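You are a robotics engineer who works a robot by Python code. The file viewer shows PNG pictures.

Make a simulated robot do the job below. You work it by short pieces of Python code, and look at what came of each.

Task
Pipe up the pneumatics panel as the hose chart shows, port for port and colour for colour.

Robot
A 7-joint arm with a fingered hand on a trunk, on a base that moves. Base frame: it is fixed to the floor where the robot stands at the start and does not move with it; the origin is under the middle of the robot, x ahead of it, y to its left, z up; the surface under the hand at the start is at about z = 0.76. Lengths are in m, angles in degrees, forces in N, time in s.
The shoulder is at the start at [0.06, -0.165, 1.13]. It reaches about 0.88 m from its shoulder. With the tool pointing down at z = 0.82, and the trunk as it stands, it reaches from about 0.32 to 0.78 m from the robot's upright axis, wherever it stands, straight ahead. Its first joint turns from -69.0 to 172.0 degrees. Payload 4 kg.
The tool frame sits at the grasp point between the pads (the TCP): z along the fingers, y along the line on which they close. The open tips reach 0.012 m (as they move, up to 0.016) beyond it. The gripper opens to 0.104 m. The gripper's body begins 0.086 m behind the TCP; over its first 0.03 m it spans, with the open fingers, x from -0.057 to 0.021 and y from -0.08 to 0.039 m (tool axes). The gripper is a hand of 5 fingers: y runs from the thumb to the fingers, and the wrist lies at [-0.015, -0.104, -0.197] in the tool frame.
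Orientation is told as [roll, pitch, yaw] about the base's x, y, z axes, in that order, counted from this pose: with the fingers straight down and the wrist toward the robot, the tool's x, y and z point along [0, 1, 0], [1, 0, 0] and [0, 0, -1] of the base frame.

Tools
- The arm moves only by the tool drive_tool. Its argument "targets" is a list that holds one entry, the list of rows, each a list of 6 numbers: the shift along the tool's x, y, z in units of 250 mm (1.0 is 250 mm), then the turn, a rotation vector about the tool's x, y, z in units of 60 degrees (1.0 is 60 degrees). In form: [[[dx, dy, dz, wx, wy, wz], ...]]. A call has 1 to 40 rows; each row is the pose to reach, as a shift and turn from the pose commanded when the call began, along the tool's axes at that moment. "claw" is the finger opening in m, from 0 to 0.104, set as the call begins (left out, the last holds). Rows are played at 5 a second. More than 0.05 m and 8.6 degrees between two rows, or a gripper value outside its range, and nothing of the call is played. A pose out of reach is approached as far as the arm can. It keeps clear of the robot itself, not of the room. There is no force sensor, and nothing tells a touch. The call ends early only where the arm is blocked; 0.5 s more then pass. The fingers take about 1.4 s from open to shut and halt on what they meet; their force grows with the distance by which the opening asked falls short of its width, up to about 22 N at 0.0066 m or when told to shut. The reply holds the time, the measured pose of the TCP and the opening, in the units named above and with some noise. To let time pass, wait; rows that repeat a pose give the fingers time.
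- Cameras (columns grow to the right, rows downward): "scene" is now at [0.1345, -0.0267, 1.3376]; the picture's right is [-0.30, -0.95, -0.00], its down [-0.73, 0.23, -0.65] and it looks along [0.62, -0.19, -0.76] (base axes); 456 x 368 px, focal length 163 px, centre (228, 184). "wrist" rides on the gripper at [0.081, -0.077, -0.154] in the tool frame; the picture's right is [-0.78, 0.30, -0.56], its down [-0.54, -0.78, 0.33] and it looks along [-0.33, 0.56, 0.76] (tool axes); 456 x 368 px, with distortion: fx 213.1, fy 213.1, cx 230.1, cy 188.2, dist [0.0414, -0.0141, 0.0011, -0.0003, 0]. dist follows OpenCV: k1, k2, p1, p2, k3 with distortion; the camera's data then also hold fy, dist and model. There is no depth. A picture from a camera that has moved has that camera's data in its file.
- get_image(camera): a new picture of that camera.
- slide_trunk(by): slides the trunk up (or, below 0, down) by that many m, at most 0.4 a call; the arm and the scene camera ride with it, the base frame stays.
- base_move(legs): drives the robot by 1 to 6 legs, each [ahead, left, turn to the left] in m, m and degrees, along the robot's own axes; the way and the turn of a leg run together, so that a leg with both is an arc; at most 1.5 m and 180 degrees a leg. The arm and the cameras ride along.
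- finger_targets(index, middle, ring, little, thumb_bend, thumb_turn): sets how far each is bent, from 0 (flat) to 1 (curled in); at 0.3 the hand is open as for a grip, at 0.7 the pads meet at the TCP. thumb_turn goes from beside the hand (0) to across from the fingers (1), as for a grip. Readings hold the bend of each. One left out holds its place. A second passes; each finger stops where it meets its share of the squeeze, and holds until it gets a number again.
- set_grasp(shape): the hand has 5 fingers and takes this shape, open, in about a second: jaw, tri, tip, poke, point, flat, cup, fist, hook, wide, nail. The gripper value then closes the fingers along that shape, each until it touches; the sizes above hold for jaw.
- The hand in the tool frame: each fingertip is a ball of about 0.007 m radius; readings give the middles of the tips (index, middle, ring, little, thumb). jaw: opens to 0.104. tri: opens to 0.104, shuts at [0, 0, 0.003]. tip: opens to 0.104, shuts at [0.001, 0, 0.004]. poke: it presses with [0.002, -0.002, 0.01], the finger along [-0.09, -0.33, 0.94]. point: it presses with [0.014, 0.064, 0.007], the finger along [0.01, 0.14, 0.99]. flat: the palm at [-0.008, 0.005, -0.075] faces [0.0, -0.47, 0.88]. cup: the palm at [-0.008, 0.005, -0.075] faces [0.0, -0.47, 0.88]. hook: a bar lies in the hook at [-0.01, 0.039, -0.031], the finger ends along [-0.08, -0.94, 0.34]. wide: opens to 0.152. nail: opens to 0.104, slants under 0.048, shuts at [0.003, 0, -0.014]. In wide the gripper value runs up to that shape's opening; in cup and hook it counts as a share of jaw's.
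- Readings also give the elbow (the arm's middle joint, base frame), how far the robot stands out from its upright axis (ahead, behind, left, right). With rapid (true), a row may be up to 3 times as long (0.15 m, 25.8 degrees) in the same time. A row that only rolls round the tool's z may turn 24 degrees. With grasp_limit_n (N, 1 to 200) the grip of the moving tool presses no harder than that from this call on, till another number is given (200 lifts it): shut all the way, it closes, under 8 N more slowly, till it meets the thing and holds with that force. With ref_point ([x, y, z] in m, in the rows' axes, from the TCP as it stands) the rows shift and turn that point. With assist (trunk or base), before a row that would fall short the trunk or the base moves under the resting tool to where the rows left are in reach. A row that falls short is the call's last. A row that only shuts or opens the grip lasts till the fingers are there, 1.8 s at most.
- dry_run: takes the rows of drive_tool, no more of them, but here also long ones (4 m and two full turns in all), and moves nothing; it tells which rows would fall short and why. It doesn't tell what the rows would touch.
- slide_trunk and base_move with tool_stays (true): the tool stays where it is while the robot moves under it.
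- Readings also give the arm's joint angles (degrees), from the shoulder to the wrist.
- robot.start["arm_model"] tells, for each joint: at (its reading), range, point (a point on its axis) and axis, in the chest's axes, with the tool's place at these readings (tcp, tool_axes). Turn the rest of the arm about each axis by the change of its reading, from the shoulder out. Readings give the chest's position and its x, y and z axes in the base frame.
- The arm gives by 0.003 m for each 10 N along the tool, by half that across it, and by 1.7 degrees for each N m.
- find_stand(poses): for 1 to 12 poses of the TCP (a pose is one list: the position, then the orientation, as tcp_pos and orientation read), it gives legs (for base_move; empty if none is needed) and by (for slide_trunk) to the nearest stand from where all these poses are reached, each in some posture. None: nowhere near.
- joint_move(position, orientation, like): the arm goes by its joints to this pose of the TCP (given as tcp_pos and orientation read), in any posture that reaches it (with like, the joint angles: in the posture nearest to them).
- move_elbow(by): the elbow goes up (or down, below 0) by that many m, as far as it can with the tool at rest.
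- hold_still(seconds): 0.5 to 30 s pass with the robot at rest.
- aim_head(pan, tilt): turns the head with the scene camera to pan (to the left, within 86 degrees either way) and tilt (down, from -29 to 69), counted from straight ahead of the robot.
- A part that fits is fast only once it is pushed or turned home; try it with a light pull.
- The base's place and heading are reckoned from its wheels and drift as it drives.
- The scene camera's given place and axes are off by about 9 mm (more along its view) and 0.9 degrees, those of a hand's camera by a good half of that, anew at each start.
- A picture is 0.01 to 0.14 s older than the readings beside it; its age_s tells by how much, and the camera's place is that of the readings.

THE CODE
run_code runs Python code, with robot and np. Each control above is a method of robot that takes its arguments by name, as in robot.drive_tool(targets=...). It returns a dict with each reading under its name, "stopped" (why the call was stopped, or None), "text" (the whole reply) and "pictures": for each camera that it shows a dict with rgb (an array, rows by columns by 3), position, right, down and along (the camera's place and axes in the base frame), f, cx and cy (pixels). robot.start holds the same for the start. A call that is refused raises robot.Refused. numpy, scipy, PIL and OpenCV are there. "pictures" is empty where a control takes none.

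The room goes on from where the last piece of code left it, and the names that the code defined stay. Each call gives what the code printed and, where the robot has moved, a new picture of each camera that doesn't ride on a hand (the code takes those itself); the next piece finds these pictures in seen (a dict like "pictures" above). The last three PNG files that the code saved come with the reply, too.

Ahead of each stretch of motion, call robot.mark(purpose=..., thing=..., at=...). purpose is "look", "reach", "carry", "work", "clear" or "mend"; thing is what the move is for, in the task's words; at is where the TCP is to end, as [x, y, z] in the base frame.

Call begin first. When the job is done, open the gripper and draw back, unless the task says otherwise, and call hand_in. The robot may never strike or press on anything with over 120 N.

Request:
begin()

```text
The code runs in /workdir/runs/start0.
time: 0.0
tcp_pos: [0.3606, 0.127, 1.2283]
orientation: [0.1, 0.1, 0.0]
opening: 0.104
shape: jaw
bend: [0.3, 0.3, 0.3, 0.3, 0.3, 0.97]
fingertips: [[0.0059, 0.0574, 0.0024], [-0.0111, 0.0585, 0.0041], [-0.0284, 0.0586, -0.0007], [-0.0429, 0.0573, -0.0187], [0.0001, -0.0591, 0.0025]]
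joint angles: [125.2, 6.1, -67.3, 101.3, -87.3, 112.4, -84.7]
elbow: [0.3329, -0.1818, 1.3323]
trunk travel left (down, up): [-0.625, 0.285]
robot x, y, heading: [0.0029, -0.0003, 0.2]
stands out: [0.437, 0.24, 0.24, 0.249]
chest position: [0.0024, -0.0012, 1.1307]
chest axes: [[1.0, 0.0, -0.0021], [0.0, 1.0, 0.0008], [0.0021, -0.0008, 1.0]]
head pan, tilt: [-17.4, 49.7]
at 0 s; pictures: scene
```

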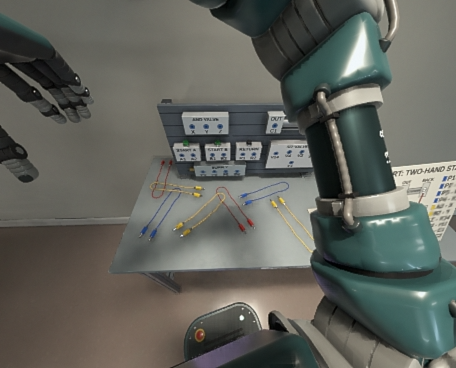

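```python
import json, numpy as np
from PIL import Image
print({k:v for k,v in robot.start.items() if k not in('pictures',)})
for c in ['scene','wrist']:
    r=robot.get_image(camera=c)
    p=r['pictures'][c]
    print({k:v for k,v in p.items() if k!='rgb'})
    Image.fromarray(p['rgb']).resize((456*3,368*3),Image.LANCZOS).save(c+'.png')
print(r['text'])
```

```text
{'stopped': None, 'text': 'time: 0.0\ntcp_pos: [0.3606, 0.127, 1.2283]\norientation: [0.1, 0.1, 0.0]\nopening: 0.104\nshape: jaw\nbend: [0.3, 0.3, 0.3, 0.3, 0.3, 0.97]\nfingertips: [[0.0059, 0.0574, 0.0024], [-0.0111, 0.0585, 0.0041], [-0.0284, 0.0586, -0.0007], [-0.0429, 0.0573, -0.0187], [0.0001, -0.0591, 0.0025]]\njoint angles: [125.2, 6.1, -67.3, 101.3, -87.3, 112.4, -84.7]\nelbow: [0.3329, -0.1818, 1.3323]\ntrunk travel left (down, up): [-0.625, 0.285]\nrobot x, y, heading: [0.0029, -0.0003, 0.2]\nstands out: [0.437, 0.24, 0.24, 0.249]\nchest position: [0.0024, -0.0012, 1.1307]\nchest axes: [[1.0, 0.0, -0.0021], [0.0, 1.0, 0.0008], [0.0021, -0.0008, 1.0]]\nhead pan, tilt: [-17.4, 49.7]', 'time': 0.0, 'tcp_pos': [0.3606, 0.127, 1.2283], 'orientation': [0.1, 0.1, 0.0], 'opening': 0.104, 'shape': 'jaw', 'bend': [0.3, 0.3, 0.3, 0.3, 0.3, 0.97], 'fingertips': [[0.0059, 0.0574, 0.0024], [-0.0111, 0.0585, 0.0041], [-0.0284, 0.0586, -0.0007], [-0.0429, 0.0573, -0.0187], [0.0001, -0.0591, 0.0025]], 'joint angles': [125.2, 6.1, -67.3, 101.3, -87.3, 112.4, -84.7], 'elbow': [0.3329, -0.1818, 1.3323], 'trunk travel left (down, up)': [-0.625, 0.285], 'robot x, y, heading': [0.0029, -0.0003, 0.2], 'stands out': [0.437, 0.24, 0.24, 0.249], 'chest position': [0.0024, -0.0012, 1.1307], 'chest axes': [[1.0, 0.0, -0.0021], [0.0, 1.0, 0.0008], [0.0021, -0.0008, 1.0]], 'head pan, tilt': [-17.4, 49.7], 'arm_model': {'at': [125.19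, 6.12, -67.34, 101.27, -87.34, 112.35, -84.69], 'range': [[-66.0, 170.0], [-23.0, 147.0], [-147.0, 147.0], [2.0, 144.0], [-164.0, 164.0], [-115.0, 115.0], [-172.0, 172.0]], 'point': [[0.0576, -0.0941, 0.0001], [0.0576, -0.1641, 0.0002], [0.1404, -0.1749, 0.0588], [0.3306, -0.1818, 0.203], [0.3155, -0.086, 0.2414], [0.2506, 0.1144, 0.296], [0.2838, 0.1144, 0.2522]], 'axis': [[0.0, -1.0, 0.0008], [0.578, -0.0007, -0.8161], [0.8114, -0.1061, 0.5747], [-0.5669, -0.3824, 0.7297], [-0.2982, 0.9209, 0.251], [-0.7934, -0.093, -0.6015], [0.6042, -0.0002, -0.7969]], 'slides': [False, False, False, False, False, False, False], 'tcp': [0.3556, 0.1293, 0.0991], 'tool_axes': [[-0.0003, 1.0, -0.0005], [1.0, 0.0003, 0.0029], [0.0029, -0.0005, -1.0]]}}
{'position': array([ 0.1345, -0.0267,  1.3376]), 'right': array([-2.993e-01, -9.542e-01, -1.000e-04]), 'down': array([-0.7288,  0.2287, -0.6455]), 'along': array([ 0.6159, -0.1931, -0.7638]), 'f': 162.9, 'cx': 228.0, 'cy': 184.0, 'age_s': 0.123}
{'position': array([0.2823, 0.2092, 1.3807]), 'right': array([ 0.2966, -0.7767,  0.5557]), 'down': array([-0.7768, -0.5347, -0.3327]), 'along': array([ 0.5555, -0.3331, -0.7619]), 'f': 213.1, 'cx': 230.1, 'cy': 188.2, 'fy': 213.1, 'dist': array([ 0.0414, -0.0141,  0.0011, -0.0003,  0.    ]), 'model': 'radial', 'age_s': 0.136}
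taken
at 0 s; pictures: scene.png, wrist.png
```

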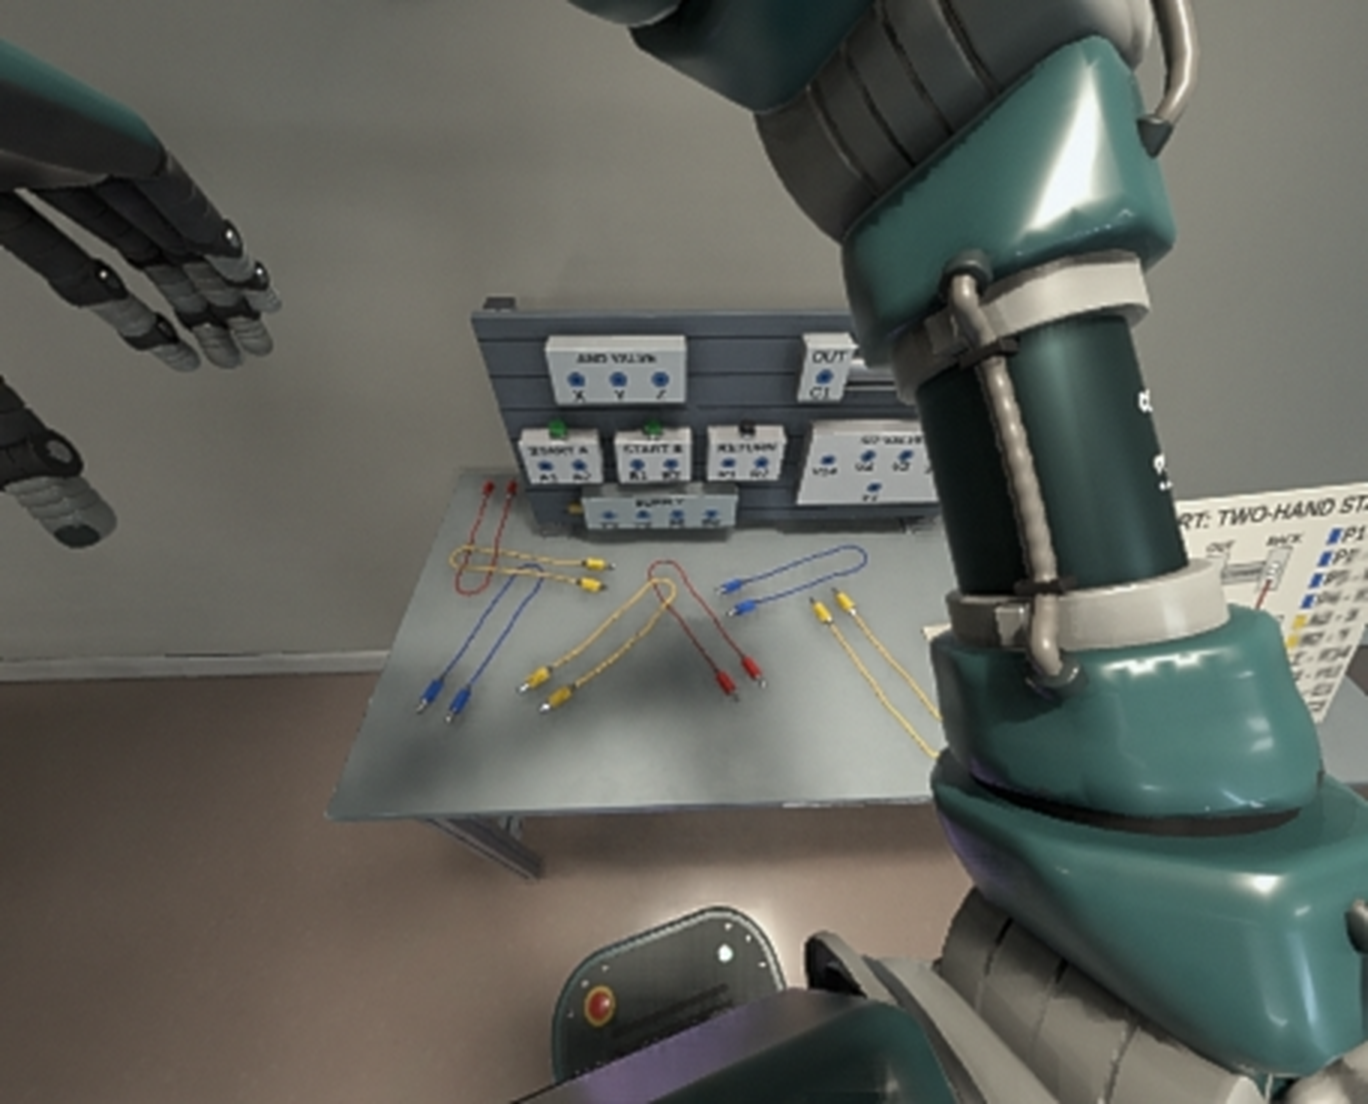

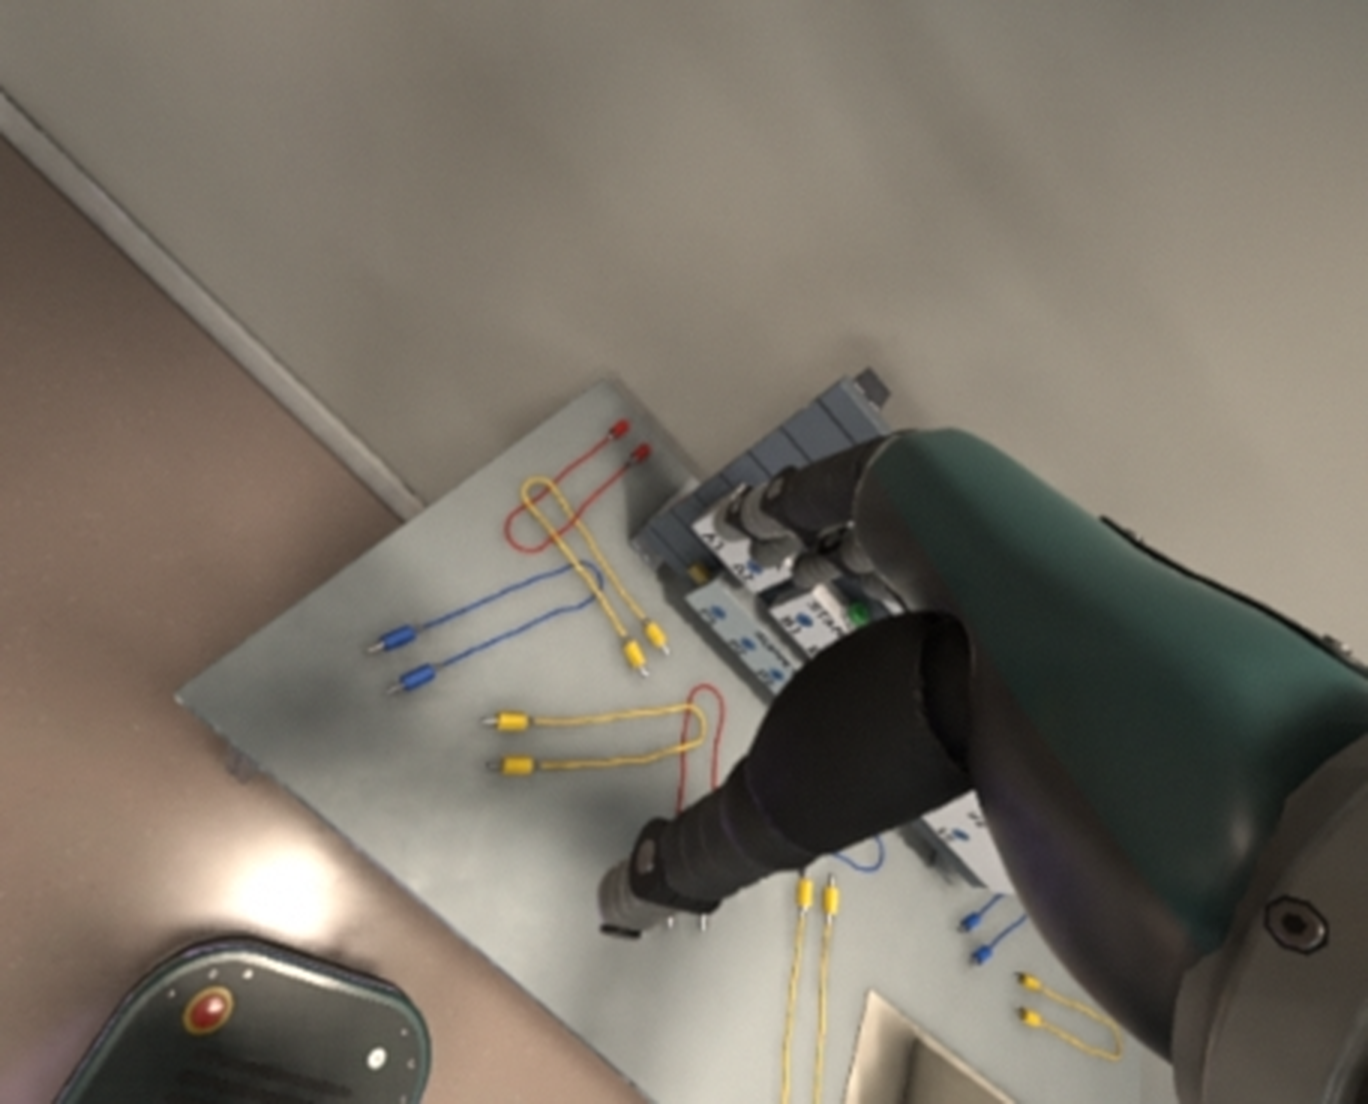

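```python
import time, pickle
lib = r'''
import numpy as np, cv2, pickle, os
from PIL import Image, ImageDraw
from scipy.spatial.transform import Rotation as Rot
np.set_printoptions(precision=4,suppress=True,linewidth=160)
R0=np.array([[0,1,0],[1,0,0],[0,0,-1.]]).T
def ori2R(o): return Rot.from_euler('xyz',o,degrees=True).as_matrix()@R0
def R2ori(R): return Rot.from_matrix(R@R0.T).as_euler('xyz',degrees=True)
def unit(v):
    v=np.asarray(v,float); return v/np.linalg.norm(v)
def camR(p): return np.array([p['right'],p['down'],p['along']]).T
def Kd(p):
    K=np.array([[p['f'],0,p['cx']],[0,p.get('fy',p['f']),p['cy']],[0,0,1.]])
    d=np.array(p.get('dist',np.zeros(5)),float)
    return K,d
def ray(p,u,v):
    K,d=Kd(p)
    x=cv2.undistortPoints(np.array([[[u,v]]],float),K,d)[0,0]
    return unit(camR(p)@np.array([x[0],x[1],1.]))
def onz(p,u,v,z):
    r=ray(p,u,v); o=np.array(p['position']); return o+r*(z-o[2])/r[2]
def onplane(p,u,v,q,n):
    r=ray(p,u,v); o=np.array(p['position']); return o+r*np.dot(np.array(q)-o,n)/np.dot(r,n)
def proj(p,X):
    X=np.atleast_2d(np.array(X,float)); K,d=Kd(p)
    c=(X-np.array(p['position']))@camR(p)
    return cv2.projectPoints(c,np.zeros(3),np.zeros(3),K,d)[0][:,0,:].squeeze()
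def tri(obs):
    A=np.zeros((3,3));b=np.zeros(3)
    for p,u,v in obs:
        r=ray(p,u,v);M=np.eye(3)-np.outer(r,r);A+=M;b+=M@np.array(p['position'])
    X=np.linalg.solve(A,b)
    return X,[np.round(proj(p,X)-[u,v],2) for p,u,v in obs]
def crop(p,box,s,name,grid=0,pts=None):
    rgb=p['rgb'] if isinstance(p,dict) else p
    x0,y0,x1,y1=box
    im=Image.fromarray(rgb).crop(box).resize((int((x1-x0)*s),int((y1-y0)*s)),Image.BICUBIC)
    d=ImageDraw.Draw(im)
    if grid:
        for x in range((x0//grid+1)*grid,x1,grid):
            X=(x+.5-x0)*s; d.line([X,0,X,8],fill=(255,0,255)); d.text((X+2,8),str(x),fill=(255,0,255))
            for y in range((y0//grid+1)*grid,y1,grid):
                Y=(y+.5-y0)*s; d.line([X-2,Y,X+2,Y],fill=(255,0,255)); d.line([X,Y-2,X,Y+2],fill=(255,0,255))
        for y in range((y0//grid+1)*grid,y1,grid):
            Y=(y+.5-y0)*s; d.line([0,Y,8,Y],fill=(255,0,255)); d.text((10,Y-5),str(y),fill=(255,0,255))
    if pts is not None:
        for q in np.atleast_2d(pts):
            X=(q[0]+.5-x0)*s;Y=(q[1]+.5-y0)*s
            d.ellipse([X-3,Y-3,X+3,Y+3],outline=(0,255,0))
    if name: im.save(name)
    return im
'''
open('/workdir/lib1.py','w').write(lib)
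exec(lib)
S0=robot.get_image(camera='scene')['pictures']['scene']
W0=robot.get_image(camera='wrist')['pictures']['wrist']
for n,(u,v) in dict(tableFL=(330,818),tableBL=(460,470),blue1=(432,692),y1=(537,678),red=(727,685),panelBL=(535,533),panelBR=(935,530),front=(930,802),chartcorner=(925,628)).items():
    print(n,onz(S0,u/3-.33,v/3-.33,0.76))
for n,(u,v) in dict(tableFL=(176,695),tableBL=(610,378),blue1=(398,637),y1=(512,720),panelBL=(635,545),chartcorner=(872,990)).items():
    print(n,onz(W0,u/3-.33,v/3-.33,0.76))
crop(S0,(140,90,330,260),7,'a.png',10)
```

```text
tableFL [0.3617 0.2969 0.76  ]
tableBL [0.9093 0.1564 0.76  ]
blue1 [0.4781 0.1964 0.76  ]
y1 [0.4579 0.0693 0.76  ]
red [ 0.3766 -0.1581  0.76  ]
panelBL [0.7123 0.0441 0.76  ]
panelBR [ 0.5259 -0.5716  0.76  ]
front [ 0.1844 -0.32    0.76  ]
chartcorner [ 0.3735 -0.4461  0.76  ]
tableFL [0.3649 0.2944 0.76  ]
tableBL [0.9116 0.1431 0.76  ]
blue1 [0.48   0.1861 0.76  ]
y1 [0.4607 0.0567 0.76  ]
panelBL [0.7124 0.0172 0.76  ]
chartcorner [ 0.3817 -0.4663  0.76  ]
at 0 s; pictures: a.png
```

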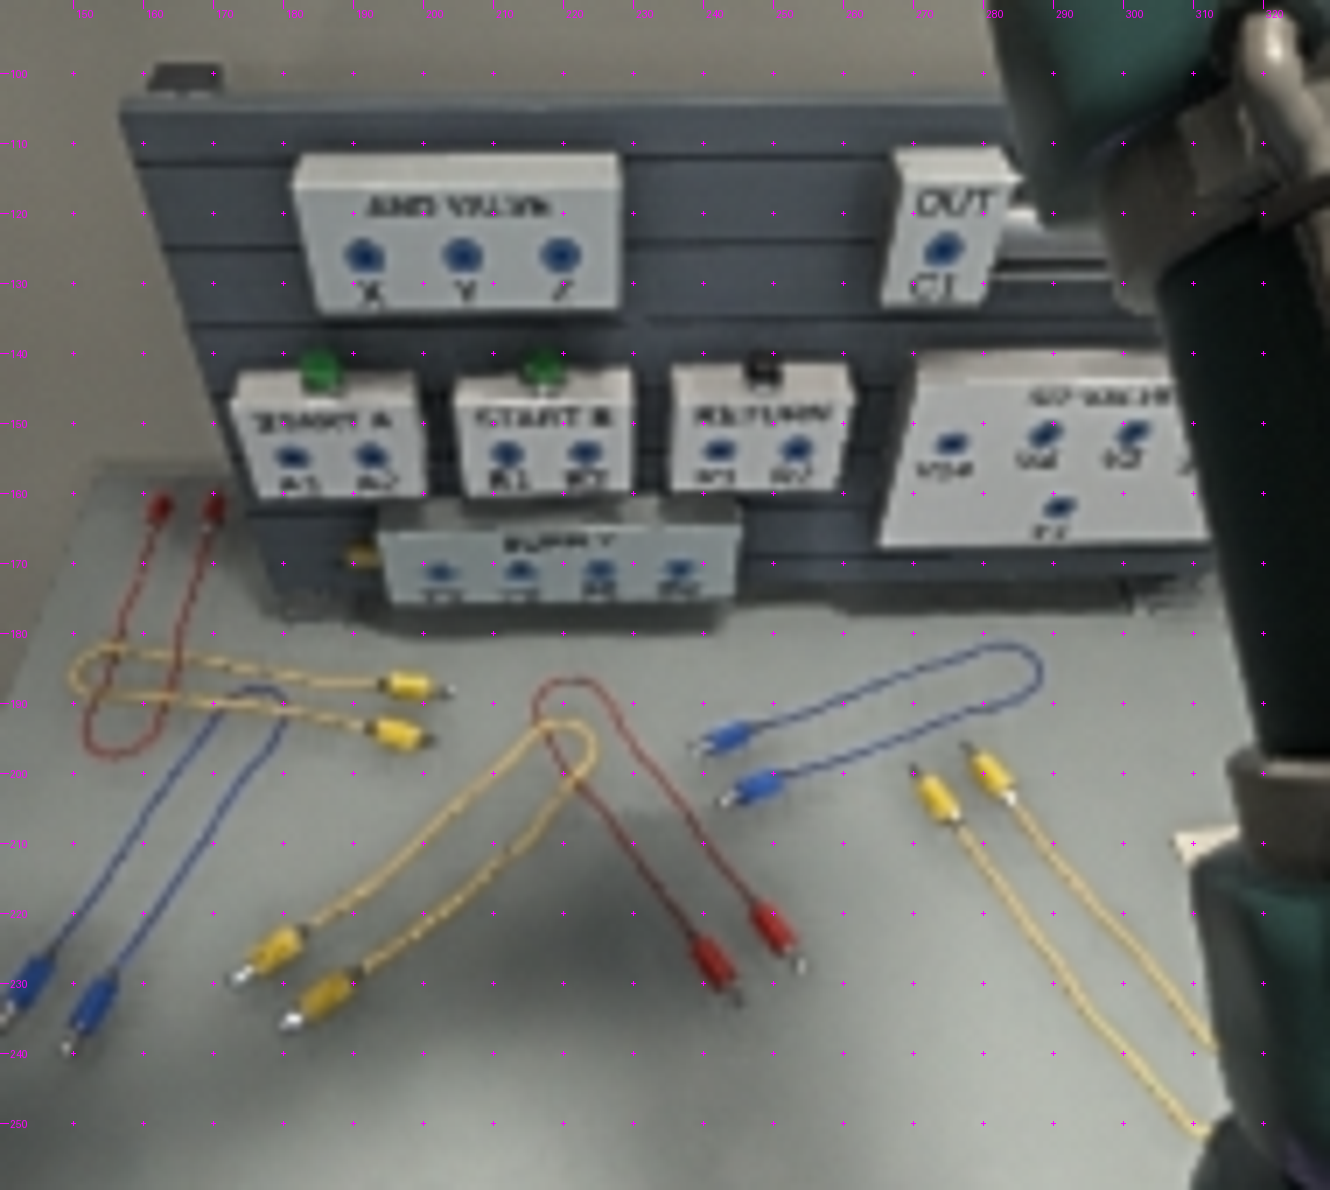

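```python
lib2 = r'''
from scipy.optimize import least_squares
AM=robot.start['arm_model']
Q0=np.array(AM['at']);QR=np.array(AM['range']);PT=np.array(AM['point']);AX=np.array([unit(a) for a in AM['axis']])
TCP0=np.array(AM['tcp']);TR0=Rot.from_matrix(np.array(AM['tool_axes']).T).as_matrix()
def rotm(ax,a):
    K=np.array([[0,-ax[2],ax[1]],[ax[2],0,-ax[0]],[-ax[1],ax[0],0]]);return np.eye(3)+np.sin(a)*K+(1-np.cos(a))*K@K
def fk(q,chest=None):
    R=np.eye(3);t=np.zeros(3);pts=[];axs=[]
    for i in range(7):
        pts.append(R@PT[i]+t);axs.append(R@AX[i])
        Ri=rotm(AX[i],np.radians(q[i]-Q0[i]))
        t=R@(PT[i]-Ri@PT[i])+t;R=R@Ri
    p=R@TCP0+t;Rt=R@TR0;pts=np.array(pts);axs=np.array(axs)
    if chest is not None:
        cp,cR=chest;p=cR@p+cp;Rt=cR@Rt;pts=pts@cR.T+cp;axs=axs@cR.T
    return p,Rt,pts,axs
def chest_of(r): return np.array(r['chest position']),Rot.from_matrix(np.array(r['chest axes']).T).as_matrix()
def ik(p,R,q,chest,it=60,lim=True):
    q=np.array(q,float)
    for k in range(it):
        pp,RR,pts,axs=fk(q,chest)
        e=np.r_[p-pp,0.3*Rot.from_matrix(R@RR.T).as_rotvec()]
        if np.linalg.norm(e)<2e-4:break
        J=np.vstack([np.cross(axs,pp-pts).T,0.3*axs.T])
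        dq=J.T@np.linalg.solve(J@J.T+1e-4*np.eye(6),e)
        m=np.abs(dq).max()
        if m>0.3:dq*=0.3/m
        q=q+np.degrees(dq)
        if lim:q=np.clip(q,QR[:,0],QR[:,1])
    return q,np.linalg.norm(e)
def margin(q): return np.minimum(q-QR[:,0],QR[:,1]-q)
def allik(p,R,chest,n=40,seed=0):
    rs=np.random.RandomState(seed);out=[]
    for i in range(n):
        q,e=ik(p,R,QR[:,0]+rs.rand(7)*(QR[:,1]-QR[:,0]),chest)
        if e<1e-3:out.append(q)
    return out
def Rz(a): return Rot.from_euler('z',a,degrees=True).as_matrix()
def Rx(a): return Rot.from_euler('x',a,degrees=True).as_matrix()
def Ry(a): return Rot.from_euler('y',a,degrees=True).as_matrix()
def plugR(yaw,t,roll=0,pitch=0):
    # tool axes for a plug that points along yaw (pitch up), hand leaning back by t, rolled round the plug
    t=np.radians(t)
    R=np.array([[np.cos(t),0,np.sin(t)],[0,-1,0],[np.sin(t),0,-np.cos(t)]]).T
    return Rz(yaw)@Ry(-pitch)@Rx(roll)@R
'''
open('/workdir/lib2.py','w').write(lib2);exec(lib2)
ch=chest_of(robot.start)
print(fk(Q0,ch)[0],fk(Q0,ch)[2])
PSI=-16.5
for pos,R in [([0.45,-0.05,0.98],plugR(PSI,38)),([0.45,0.05,0.98],plugR(PSI,38,-30)),([0.42,0.1,0.95],ori2R([0,0,0])),([0.42,0.1,0.95],ori2R([0,0,-40]))]:
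    print(pos,R2ori(R))
    sols=allik(np.array(pos),R,ch)
    sols.sort(key=lambda q:fk(q,ch)[2][3][2])
    for q in sols[::3]: print('  ',np.round(q),fk(q,ch)[2][3],margin(q).min().round())
```

```text
[0.3582 0.128  1.2292] [[ 0.06   -0.0953  1.1306]
 [ 0.06   -0.1653  1.1306]
 [ 0.1429 -0.1761  1.1891]
 [ 0.3334 -0.1832  1.3329]
 [ 0.3184 -0.0874  1.3714]
 [ 0.2536  0.113   1.4263]
 [ 0.2867  0.113   1.3824]]
[0.45, -0.05, 0.98] [  38.    -0.  -106.5]
   [ 113.   10. -112.  115.   92. -115. -142.] [ 0.3747 -0.2049  1.2546] 0.0
   [ 113.   10. -112.  115.   92. -115. -142.] [ 0.3747 -0.2049  1.2546] 0.0
   [ 119.    7. -117.  115.  -84.  108.   37.] [ 0.3622 -0.19    1.2857] 7.0
[0.45, 0.05, 0.98] [  38.   -30.  -106.5]
[0.42, 0.1, 0.95] [0. 0. 0.]
   [  75.   11.  -74.  121. -136.  115.  -88.] [ 0.3871 -0.2112  1.0477] 0.0
   [  75.   11.  -74.  121. -136.  115.  -88.] [ 0.3872 -0.2113  1.048 ] 0.0
   [  75.   11.  -74.  121.   44. -115.   92.] [ 0.3873 -0.2113  1.0484] 0.0
[0.42, 0.1, 0.95] [  0.   0. -40.]
   [  98.    2.  -93.  108. -106.  115.  -38.] [ 0.3977 -0.1566  1.174 ] 0.0
   [  98.    2.  -93.  108.   74. -115.  142.] [ 0.3977 -0.1566  1.1741] 0.0
   [ 113.   -1. -106.  108.  -94.   99.  -35.] [ 0.3752 -0.142   1.2574] 16.0
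at 0 s; pictures: none, as the robot has not moved
```

```python
lib3=r'''
def plugRB(yaw,t,roll=0,pitch=0):
    t=np.radians(t)
    R=np.array([[-np.cos(t),0,-np.sin(t)],[0,1,0],[np.sin(t),0,-np.cos(t)]]).T
    return Rz(yaw)@Ry(-pitch)@Rx(roll)@R
def caps(q,ch):
    p,R,pts,axs=fk(q,ch)
    sh=pts[1];el=pts[3];wr=pts[5]
    return [(sh,el,0.06),(el,wr,0.05),(wr,p+R@[-0.015,-0.02,-0.09],0.045),(p+R@[-0.015,-0.02,-0.09],p+R@[0,0,-0.03],0.04),(p+R@[0.081,-0.077,-0.154],wr,0.025)]
def drawarm(pic,q,ch,s=1):
    im=pic['rgb'].copy();ov=im.copy()
    for a,b,r in caps(q,ch):
        for f in np.linspace(0,1,20):
            X=a+(b-a)*f;c=(X-pic['position'])@camR(pic)
            if c[2]>0.03:
                uv=proj(pic,X);cv2.circle(ov,(int(uv[0]),int(uv[1])),int(r/c[2]*pic['f']),(255,120,0),-1)
    return cv2.addWeighted(im,0.5,ov,0.5,0)
'''
open('/workdir/lib3.py','w').write(lib3);exec(lib3)
ims=[drawarm(S0,Q0,ch)]
for pos,R in [([0.36,0.27,1.0],ori2R([0,-25,45])),([0.36,0.3,0.95],plugRB(30,40)),([0.36,0.25,0.92],ori2R([0,-35,60])),([0.40,0.2,0.9],plugRB(PSI,45)),([0.3,0.3,0.95],ori2R([0,-40,80]))]:
    sols=allik(np.array(pos),R,ch,60)
    sols=[q for q in sols if margin(q).min()>3]
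    sols.sort(key=lambda q:fk(q,ch)[2][3][2])
    print(pos,R2ori(R))
    for q in sols[:3]: print('  ',np.round(q),fk(q,ch)[2][3],margin(q).min().round())
    ims.append(drawarm(S0,sols[0],ch) if sols else S0['rgb']*0)
Image.fromarray(np.vstack([np.hstack(ims[:3]),np.hstack(ims[3:])])).save('a.png')
```

```text
[0.36, 0.27, 1.0] [  0. -25.  45.]
   [ 52.  -8. -67. 123.  10. -94.  45.] [ 0.3266 -0.0988  0.9294] 15.0
   [ 54.  -7. -68. 123.  12. -93.  47.] [ 0.3364 -0.105   0.941 ] 16.0
   [  90.    0.  -89.  123. -151.   79.  -96.] [ 0.4001 -0.1469  1.1331] 13.0
[0.36, 0.3, 0.95] [-40.   0. 120.]
   [ 30. -19. -50. 111.  29. -92. -61.] [ 0.231  -0.0377  0.8652] 4.0
   [ 35. -16. -53. 111.  32. -89. -56.] [ 0.2523 -0.0541  0.8725] 7.0
   [ 38. -14. -55. 111.  35. -87. -53.] [ 0.2693 -0.0671  0.8806] 9.0
[0.36, 0.25, 0.92] [ -0. -35.  60.]
   [  4. -12. -45. 126.  13. -67. -14.] [ 0.0978 -0.0835  0.8022] 11.0
   [  4. -12. -45. 126.  13. -67. -15.] [ 0.0946 -0.0804  0.8026] 11.0
   [ 22.   3. -57. 126.  12. -62.  11.] [ 0.1957 -0.1647  0.8182] 18.0
[0.4, 0.2, 0.9] [-45.    0.   73.5]
   [ 10. -17. -56. 120. -23. -88. -42.] [ 0.1275 -0.0494  0.8176] 6.0
   [ 25.  -9. -64. 120. -14. -93. -25.] [ 0.2112 -0.097   0.8332] 14.0
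   [ 28.  -7. -66. 120. -12. -94. -22.] [ 0.2252 -0.1041  0.8392] 16.0
[0.3, 0.3, 0.95] [  0. -40.  80.]
   [ 13.  -9. -51. 123.  33. -65. -18.] [ 0.1482 -0.0942  0.8094] 14.0
   [ 25.  -1. -59. 123.  33. -56.  -2.] [ 0.2151 -0.1437  0.8282] 21.0
   [ 33.   3. -64. 123.  31. -51.   7.] [ 0.2529 -0.1675  0.8499] 21.0
at 0 s; pictures: a.png
```

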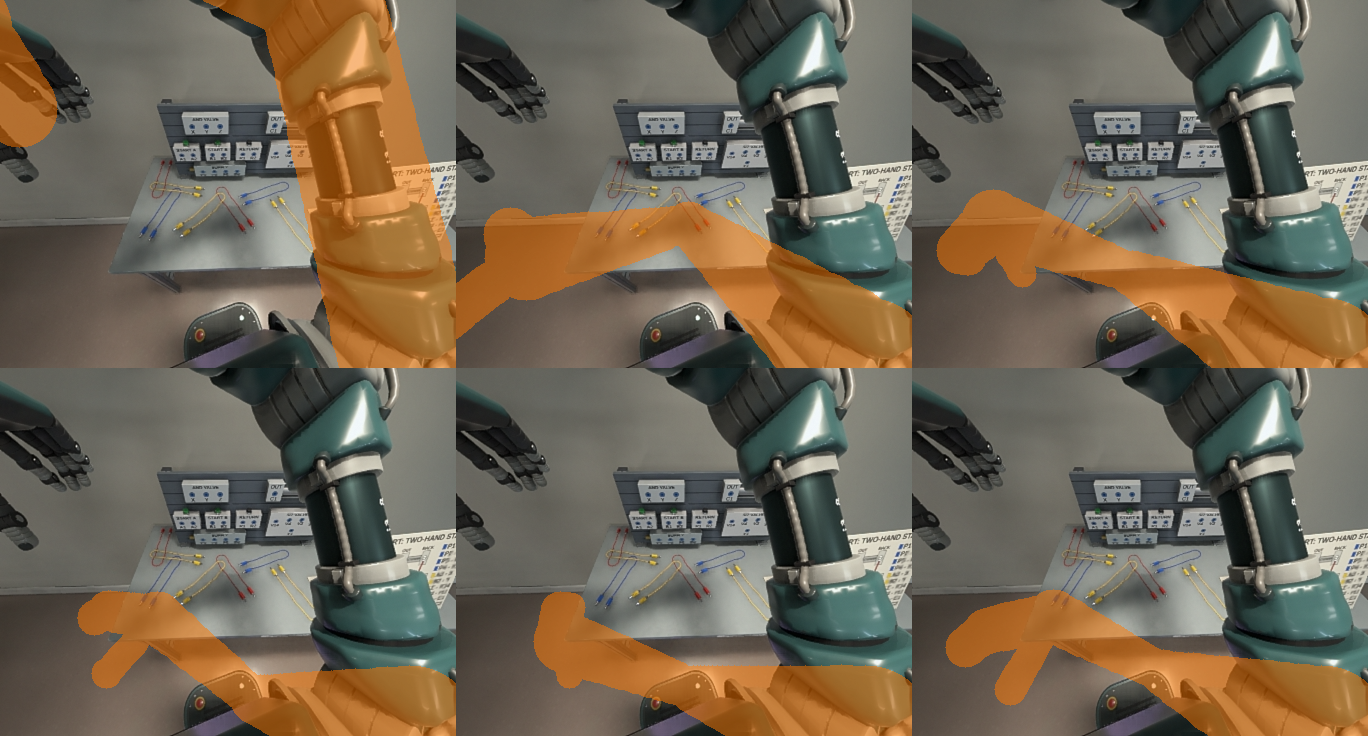

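```python
def shot(cam,n=6):
    ps=[robot.get_image(camera=cam)['pictures'][cam] for i in range(n)]
    p=dict(ps[-1]);p['rgb']=np.clip(np.mean([q['rgb'].astype(float) for q in ps],0)+.5,0,255).astype(np.uint8)
    for k in ('position','right','down','along'):p[k]=np.mean([q[k] for q in ps],0)
    return p
t0=time.time()
a=robot.get_image(camera='wrist');b=robot.get_image(camera='wrist')
print(time.time()-t0,np.abs(a['pictures']['wrist']['rgb'].astype(int)-b['pictures']['wrist']['rgb']).mean(),a['pictures']['wrist']['position'],b['pictures']['wrist']['position'],a.keys())
W0=shot('wrist');S0=shot('scene')
crop(W0,(110,130,300,280),7,'a.png',10)
crop(W0,(240,250,400,368),8,'b.png',10)
crop(S0,(370,150,456,260),10,'c.png',0)
```

```text
1.141887903213501 4.465899520086448 [0.2823 0.2092 1.3807] [0.2823 0.2092 1.3807] dict_keys(['stopped', 'text', 'taken', 'pictures'])
at 0 s; pictures: a.png, b.png, c.png
```

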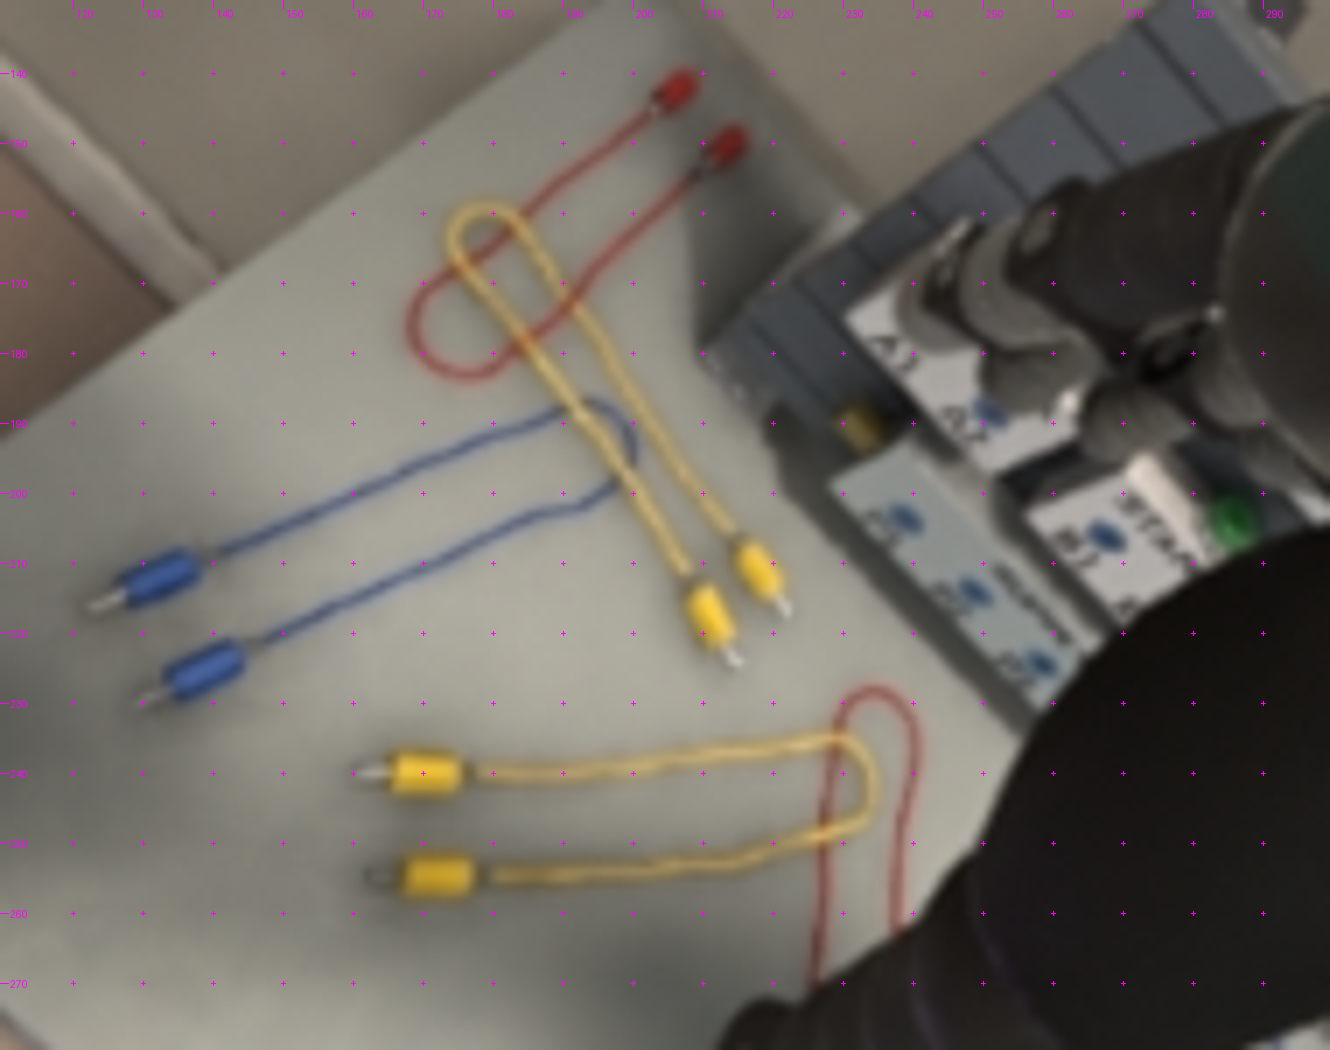

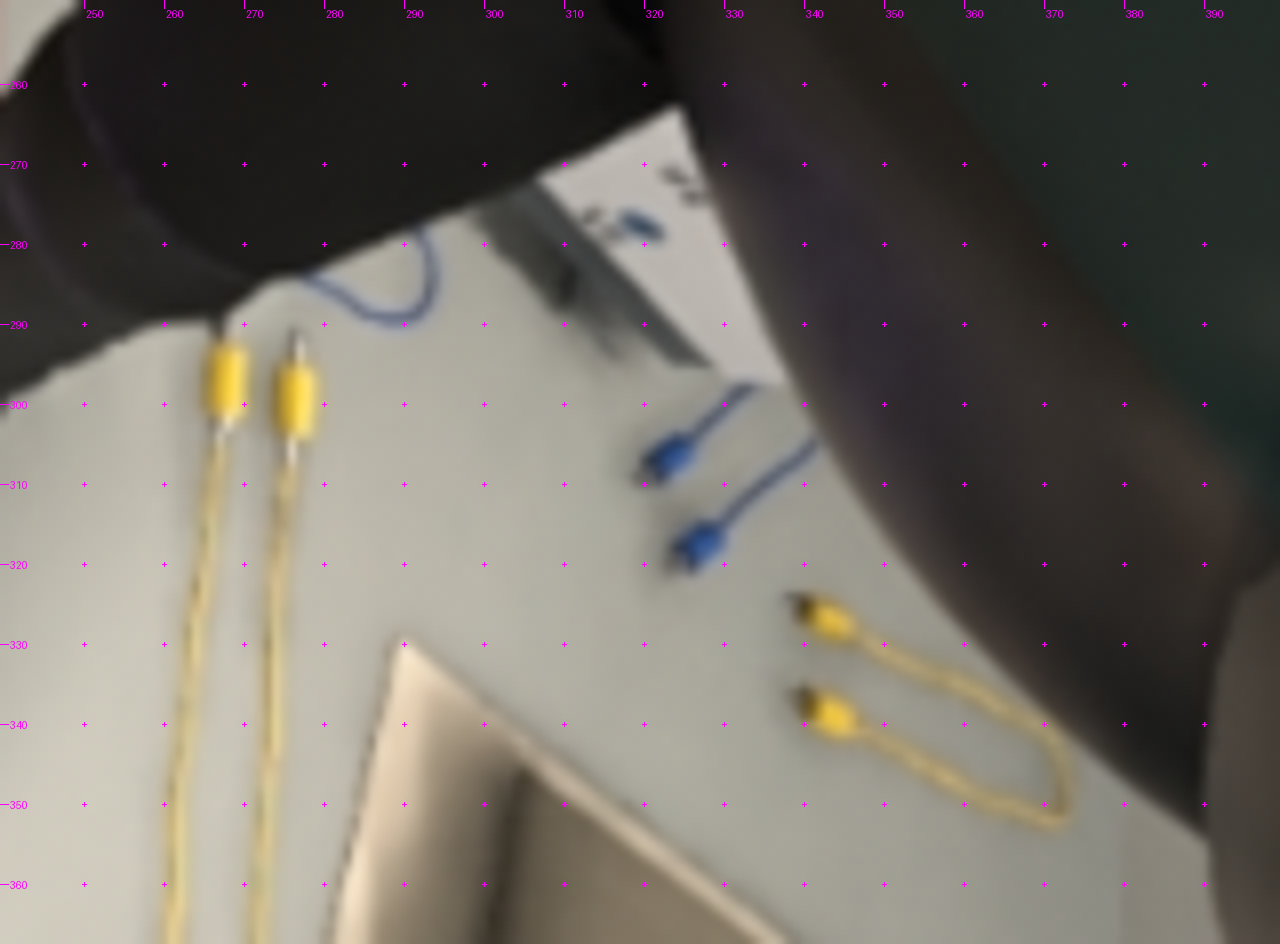

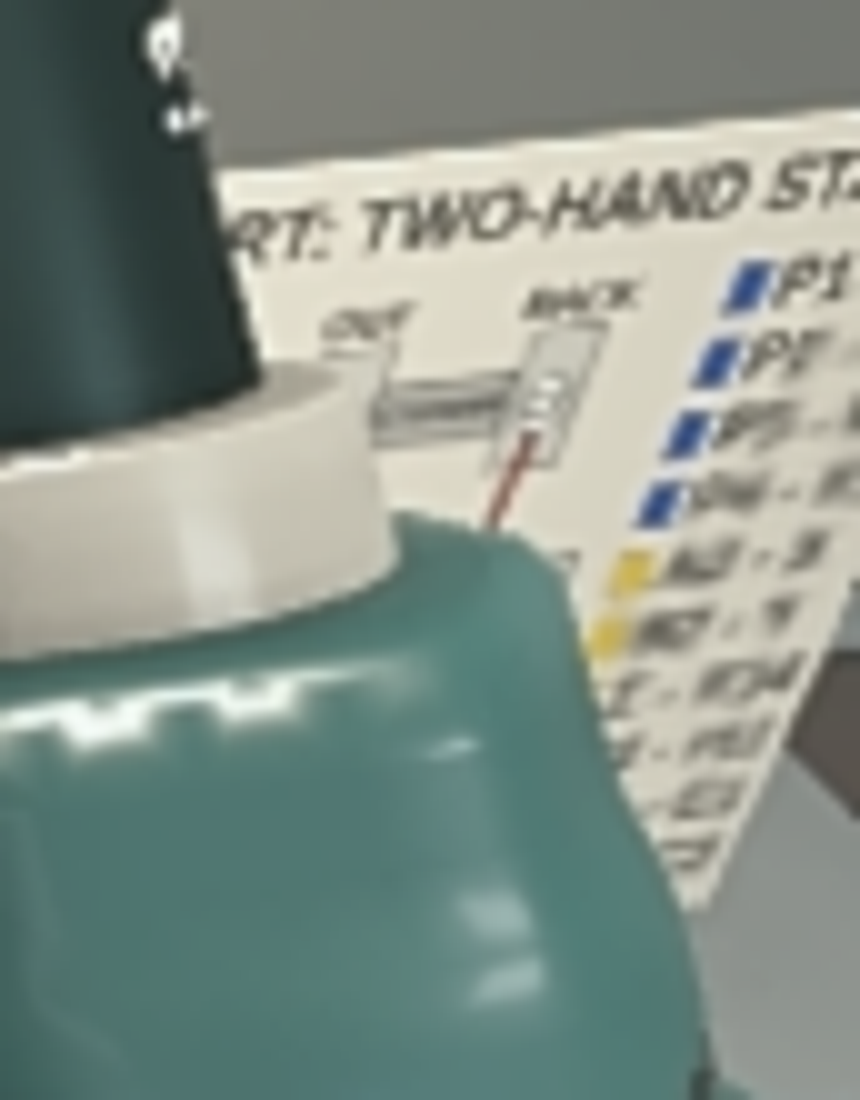

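```python
pairs=dict(P1=((202.4,171.2),(238.8,203.6)),P2=((213.8,171),(248.8,214.2)),P3=((225.2,170.8),(258.3,224.4)),A2=((192.5,154.6),(250.8,188.6)),B1=((212,154.4),(267.4,206.2)),V1=((290.8,162),(319.6,277.7)),
 y1a=((197.7,187.5),(218.2,211)),y1b=((196,194.5),(211.2,217.7)),y2a=((178.8,225.7),(170.3,240)),y2b=((185.6,231.8),(172.2,254.6)),r1a=((162.3,162),(206.4,142.2)),r1b=((170.2,162),(213.3,150.4)),b1b=((152.6,233.5),(138.7,226.1)),y3a=((273.4,203.4),(267.7,297.3)),y3b=((281.2,200.2),(276.4,299.5)))
for n,(s,w) in pairs.items():
    X,e=tri([(S0,*s),(W0,*w)]);print(n,X,Rz(16.5)@X,e)
```

```text
P1 [ 0.6375 -0.071   0.8445] [0.6314 0.113  0.8445] [array([ 0.24, -0.9 ]), array([-1.07,  0.54])]
P2 [ 0.623  -0.1177  0.8462] [0.6308 0.0641 0.8462] [array([ 0.26, -1.01]), array([-1.18,  0.6 ])]
P3 [ 0.6103 -0.1646  0.8457] [0.6319 0.0155 0.8457] [array([ 0.27, -1.04]), array([-1.21,  0.6 ])]
A2 [ 0.6441 -0.0448  0.9358] [0.6303 0.14   0.9358] [array([ 0.22, -0.93]), array([-1.11,  0.54])]
B1 [ 0.6262 -0.1174  0.9343] [0.6338 0.0653 0.9343] [array([ 0.28, -1.2 ]), array([-1.41,  0.67])]
V1 [ 0.5385 -0.4254  0.8894] [ 0.6372 -0.2549  0.8894] [array([ 0.48, -1.49]), array([-1.78,  0.64])]
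y1a [ 0.6051 -0.0366  0.7859] [0.5906 0.1368 0.7859] [array([ 0.29, -1.01]), array([-1.21,  0.65])]
y1b [ 0.5713 -0.0228  0.7841] [0.5543 0.1404 0.7841] [array([ 0.32, -1.11]), array([-1.33,  0.73])]
y2a [0.4506 0.0637 0.7798] [0.4139 0.189  0.7798] [array([ 0.39, -1.09]), array([-1.34,  0.8 ])]
y2b [0.4168 0.0422 0.7851] [0.3876 0.1588 0.7851] [array([ 0.41, -1.19]), array([-1.44,  0.91])]
r1a [0.8324 0.1055 0.7764] [0.7681 0.3376 0.7764] [array([ 0.18, -0.71]), array([-0.88,  0.45])]
r1b [0.822  0.0675 0.7745] [0.769  0.2981 0.7745] [array([ 0.16, -0.64]), array([-0.79,  0.4 ])]
b1b [0.4453 0.1559 0.7827] [0.3827 0.2759 0.7827] [array([ 0.35, -0.81]), array([-1.08,  0.58])]
y3a [ 0.4316 -0.3138  0.7857] [ 0.503  -0.1783  0.7857] [array([ 0.29, -1.13]), array([-1.23,  0.71])]
y3b [ 0.4383 -0.354   0.7832] [ 0.5208 -0.2149  0.7832] [array([ 0.34, -1.32]), array([-1.44,  0.8 ])]
at 0 s; pictures: none, as the robot has not moved
```

```python
lib4=r'''
# closed-form-ish family of postures: swivel sweep with numeric polish
SH=PT[1];EL=PT[3];WR=PT[5]
def family(p,R,chest,step=8):
    """all postures (elbow swivel sweep, both wrist branches); returns list of q"""
    cp,cR=chest
    p=cR.T@(np.array(p)-cp);R=cR.T@R
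    Rrel=R@TR0.T
    w=p+Rrel@(WR-TCP0)
    d=np.linalg.norm(w-SH)
    # elbow angle
    qs=np.linspace(2,144,143)
    ds=np.array([np.linalg.norm(rotm(AX[3],np.radians(x-Q0[3]))@(WR-EL)+EL-SH) for x in qs]) if 'ds' not in family.__dict__ else family.ds
    family.ds=ds
    i0=np.argmax(ds)
    if d>ds[i0] or d<ds[-1]:return []
    q4=np.interp(d,ds[i0:][::-1],qs[i0:][::-1])
    R4=rotm(AX[3],np.radians(q4-Q0[3]))
    w0=R4@(WR-EL)+EL-SH
    a=unit(w0);b=unit(w-SH)
    ax=np.cross(a,b);Ra=rotm(unit(ax),np.arctan2(np.linalg.norm(ax),a@b))
    out=[]
    for s in np.arange(0,360,step):
        Rs=rotm(b,np.radians(s))@Ra
        for sh in dec3(Rs,AX[0],AX[1],AX[2]):
            q123=(Q0[:3]+sh+180)%360-180
            if (q123<QR[:3,0]).any() or (q123>QR[:3,1]).any():continue
            for wr in dec3((Rs@R4).T@Rrel,AX[4],AX[5],AX[6]):
                q567=(Q0[4:]+wr+180)%360-180
                q=np.r_[q123,q4,q567]
                if margin(q).min()>=0:out.append(q)
    return out
def dec3(R,a1,a2,a3):
    v=R@a3
    # a1.(R2 a3)=a1.v
    A=a1@a3-(a1@a2)*(a2@a3);B=a1@np.cross(a2,a3);C=a1@v-(a1@a2)*(a2@a3)
    h=np.hypot(A,B)
    if abs(C)>h:return []
    out=[]
    for sg in(1,-1):
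        t2=np.arctan2(B,A)+sg*np.arccos(C/h)
        R2=rotm(a2,t2);u=R2@a3
        up=u-a1*(a1@u);vp=v-a1*(a1@v)
        t1=np.arctan2(a1@np.cross(up,vp),up@vp)
        R3=R2.T@rotm(a1,t1).T@R
        t3=np.arctan2(a3@np.array([R3[2,1]-R3[1,2],R3[0,2]-R3[2,0],R3[1,0]-R3[0,1]])/2,(np.trace(R3)-1)/2)
        out.append(np.degrees([t1,t2,t3]))
    return out
'''
open('/workdir/lib4.py','w').write(lib4);exec(lib4)
f=family(np.array(robot.start['tcp_pos']),ori2R([0,0,0]),ch);print(len(f),np.round(f[0]),fk(f[0],ch)[0])
H=Rz(PSI)
def ok(q,c):
    p,R,pts,_=fk(q,c)
    el=H.T@pts[3];wr=H.T@pts[5]
    if el[2]<0.85 and el[0]>0.18:return False
    if el[0]>0.55 and el[2]<1.2:return False
    if wr[0]>0.57 and wr[1]<0.28 and wr[2]<1.15:return False
    return True
def best(pH,R,c):
    f=[q for q in family(H@np.array(pH),R,c,12) if ok(q,c)]
    s=''
    for sg in(-1,1):
        g=[q for q in f if q[5]*sg>0]
        s+=' %3.0f'%max(margin(q).min() for q in g) if g else '   .'
    return s
for dz in(0,0.14,0.28):
    c=(ch[0]+[0,0,dz],ch[1]);print('dz',dz)
    for n,pH in dict(A1=(0.61,0.19,0.935),P1=(0.61,0.113,0.845),P4=(0.61,-0.035,0.845),X=(0.61,0.14,1.04),V1=(0.61,-0.255,0.89),C2=(0.61,-0.36,1.04)).items():
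        print(n,'A',[best(pH,plugR(PSI,35,r),c) for r in(-20,0,20,40,60)],'B',[best(pH,plugRB(PSI,45,r),c) for r in(-20,0,20,40)])
    for pH in[(0.40,0.28,0.78),(0.40,0.15,0.78),(0.40,-0.05,0.78),(0.5,-0.2,0.78)]:
        print(pH,'A',[best(pH,plugR(PSI+y,35),c) for y in range(0,360,45)])
        print(pH,'B',[best(pH,plugRB(PSI+y,40),c) for y in range(0,360,45)])
```

```text
16 [125.   6. -67. 101. -88. 112. -85.] [0.3606 0.127  1.2283]
dz 0
A1 A ['   3   3', '   .  13', '   8  25', '  19  33', '  29  44'] B ['  48  22', '  41  19', '  38  18', '  39  29']
P1 A ['   2  10', '   6  19', '  16  27', '  23  37', '  27  35'] B ['  41  19', '  38  18', '  38  26', '  43  43']
P4 A ['   2   9', '  10  18', '  11  27', '  14  32', '  15  31'] B ['  31  28', '  32  32', '  36  36', '  43  43']
X A ['   4   7', '   .  15', '   1  24', '   9  33', '  18  40'] B ['  43  26', '  36  27', '  31  27', '  30  30']
V1 A ['   3   9', '  11  17', '  19  29', '  26  33', '  35  39'] B ['  35  35', '  41  41', '  50  50', '  44  55']
C2 A ['  27  27', '  25  30', '  31  37', '  38  44', '  47  47'] B ['  47  47', '  41  46', '  41  47', '  34  47']
(0.4, 0.28, 0.78) A ['   .   .', '  10  13', '  32   6', '  43  35', '  38  29', '   .   .', '   .   .', '   .   .']
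(0.4, 0.28, 0.78) B ['  34   0', '  39  39', '  40  41', '   .  14', '   .   .', '   .   .', '   .   .', '  14  11']
(0.4, 0.15, 0.78) A ['   9   9', '  17  17', '  15   .', '  29  29', '  51  30', '  28  32', '  13  13', '   8   8']
(0.4, 0.15, 0.78) B ['  15   .', '  25  25', '  39  49', '   4  25', '  11  11', '   9   9', '  10  10', '  20  16']
(0.4, -0.05, 0.78) A ['  13  13', '   1   1', '   6   6', '  26  14', '  43  41', '  30  30', '  20  20', '  13  13']
(0.4, -0.05, 0.78) B ['   4   4', '  21  21', '  22  41', '   6  22', '  12  12', '  14  14', '  15   9', '   2   2']
(0.5, -0.2, 0.78) A ['  18  18', '  14   .', '  31  31', '  46  41', '   .   .', '   .   .', '   .   .', '  14  14']
(0.5, -0.2, 0.78) B ['  26  26', '  31  51', '   .   .', '   .   .', '   .   .', '  11  11', '  21  12', '  13   .']
dz 0.14
A1 A ['   1   1', '   5  15', '  14  26', '  24  37', '  33  34'] B ['  46  13', '  49   8', '  49  21', '  55  55']
P1 A ['   8  11', '  13  22', '  18  33', '  23  32', '  31  22'] B ['  54   8', '  53  13', '  57  45', '  39  63']
P4 A ['  17  17', '  19  20', '  23  28', '  31  25', '  34  23'] B ['  44  14', '  47  36', '  54  54', '  40  66']
X A ['   .   7', '   2  17', '  12  26', '  19  37', '  25  39'] B ['  42  23', '  37  20', '  35  24', '  39  39']
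V1 A ['  32  32', '  31  21', '  30  21', '  39  34', '  44  49'] B ['  45  45', '  53  53', '  48  65', '  40  57']
C2 A ['  32  29', '  25  30', '  33  36', '  39  43', '  49  49'] B ['  46  46', '  45  49', '  44  51', '  34  48']
(0.4, 0.28, 0.78) A ['   .   .', '  19  16', '  39   4', '  45  35', '  27  27', '   .   .', '   .   .', '   .   .']
(0.4, 0.28, 0.78) B ['  36   .', '  44  44', '  24  32', '   .   .', '   .   .', '   .   .', '   .   .', '  16  13']
(0.4, 0.15, 0.78) A ['  11  11', '  31  27', '  36   .', '  49  38', '  49  41', '  23  23', '   .   .', '   7   7']
(0.4, 0.15, 0.78) B ['  36   1', '  45  45', '  23  51', '  11  24', '   5   5', '   6   6', '  12  12', '  32  15']
(0.4, -0.05, 0.78) A ['  20  20', '  25  21', '  29  22', '  46  36', '  45  55', '  34  34', '  24  24', '  19  19']
(0.4, -0.05, 0.78) B ['  26  26', '  37  41', '   9  49', '  14  26', '  17  17', '  12  12', '  23  23', '  25  18']
(0.5, -0.2, 0.78) A ['  33  26', '  35   2', '  51  51', '  47  60', '   .   .', '   .   .', '   .   .', '  21  21']
(0.5, -0.2, 0.78) B ['  46  46', '  18  58', '   .   .', '   .   .', '   .   .', '  20  20', '  37  15', '  34   7']
dz 0.28
A1 A ['   .   .', '   .   .', '  12  22', '  25  31', '  34  22'] B ['  40  10', '  48   5', '  51  47', '  37  48']
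P1 A ['   .   .', '   .   .', '  13  27', '  25  26', '  32  11'] B ['  45   .', '  50  28', '  44  50', '  16  30']
P4 A ['  15  22', '  23  25', '  26  23', '  30  16', '  38  17'] B ['  64  11', '  68  68', '  30  56', '  11  31']
X A ['   4   8', '   7  18', '  15  28', '  23  34', '  32  28'] B ['  51  11', '  48  10', '  50  31', '  49  57']
V1 A ['  37  37', '  40  26', '  43  14', '  48  21', '  61  71'] B ['  65  65', '  34  65', '  23  46', '   .   .']
C2 A ['  39  31', '  37  18', '  39  23', '  48  50', '  52  59'] B ['  54  54', '  45  61', '  38  58', '  28  37']
(0.4, 0.28, 0.78) A ['   .   .', '   6   7', '  29  22', '  30  30', '   .   .', '   .   .', '   .   .', '   .   .']
(0.4, 0.28, 0.78) B ['  26  16', '  31  31', '   .   .', '   .   .', '   .   .', '   .   .', '   .   .', '   1   1']
(0.4, 0.15, 0.78) A ['   8   7', '  25  28', '  44  18', '  48  50', '   .   .', '   .   .', '   .   .', '   .   .']
(0.4, 0.15, 0.78) B ['  47  22', '  33  51', '   7  33', '   .   .', '   .   .', '   .   .', '   5   4', '  30  25']
(0.4, -0.05, 0.78) A ['  22  27', '  33  36', '  51  44', '  57  62', '  36  36', '   .   .', '  13  13', '  22  22']
(0.4, -0.05, 0.78) B ['  56  54', '  17  70', '  16  46', '  18  18', '  22  22', '  23  23', '  31  31', '  55  32']
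(0.5, -0.2, 0.78) A ['  27  27', '  45  20', '  56  59', '   .   .', '   .   .', '   .   .', '   .   .', '  26  30']
(0.5, -0.2, 0.78) B ['  40  66', '  22  30', '   .   .', '   .   .', '   .   .', '  31  30', '  46  29', '  64  27']
at 0 s; pictures: none, as the robot has not moved
```

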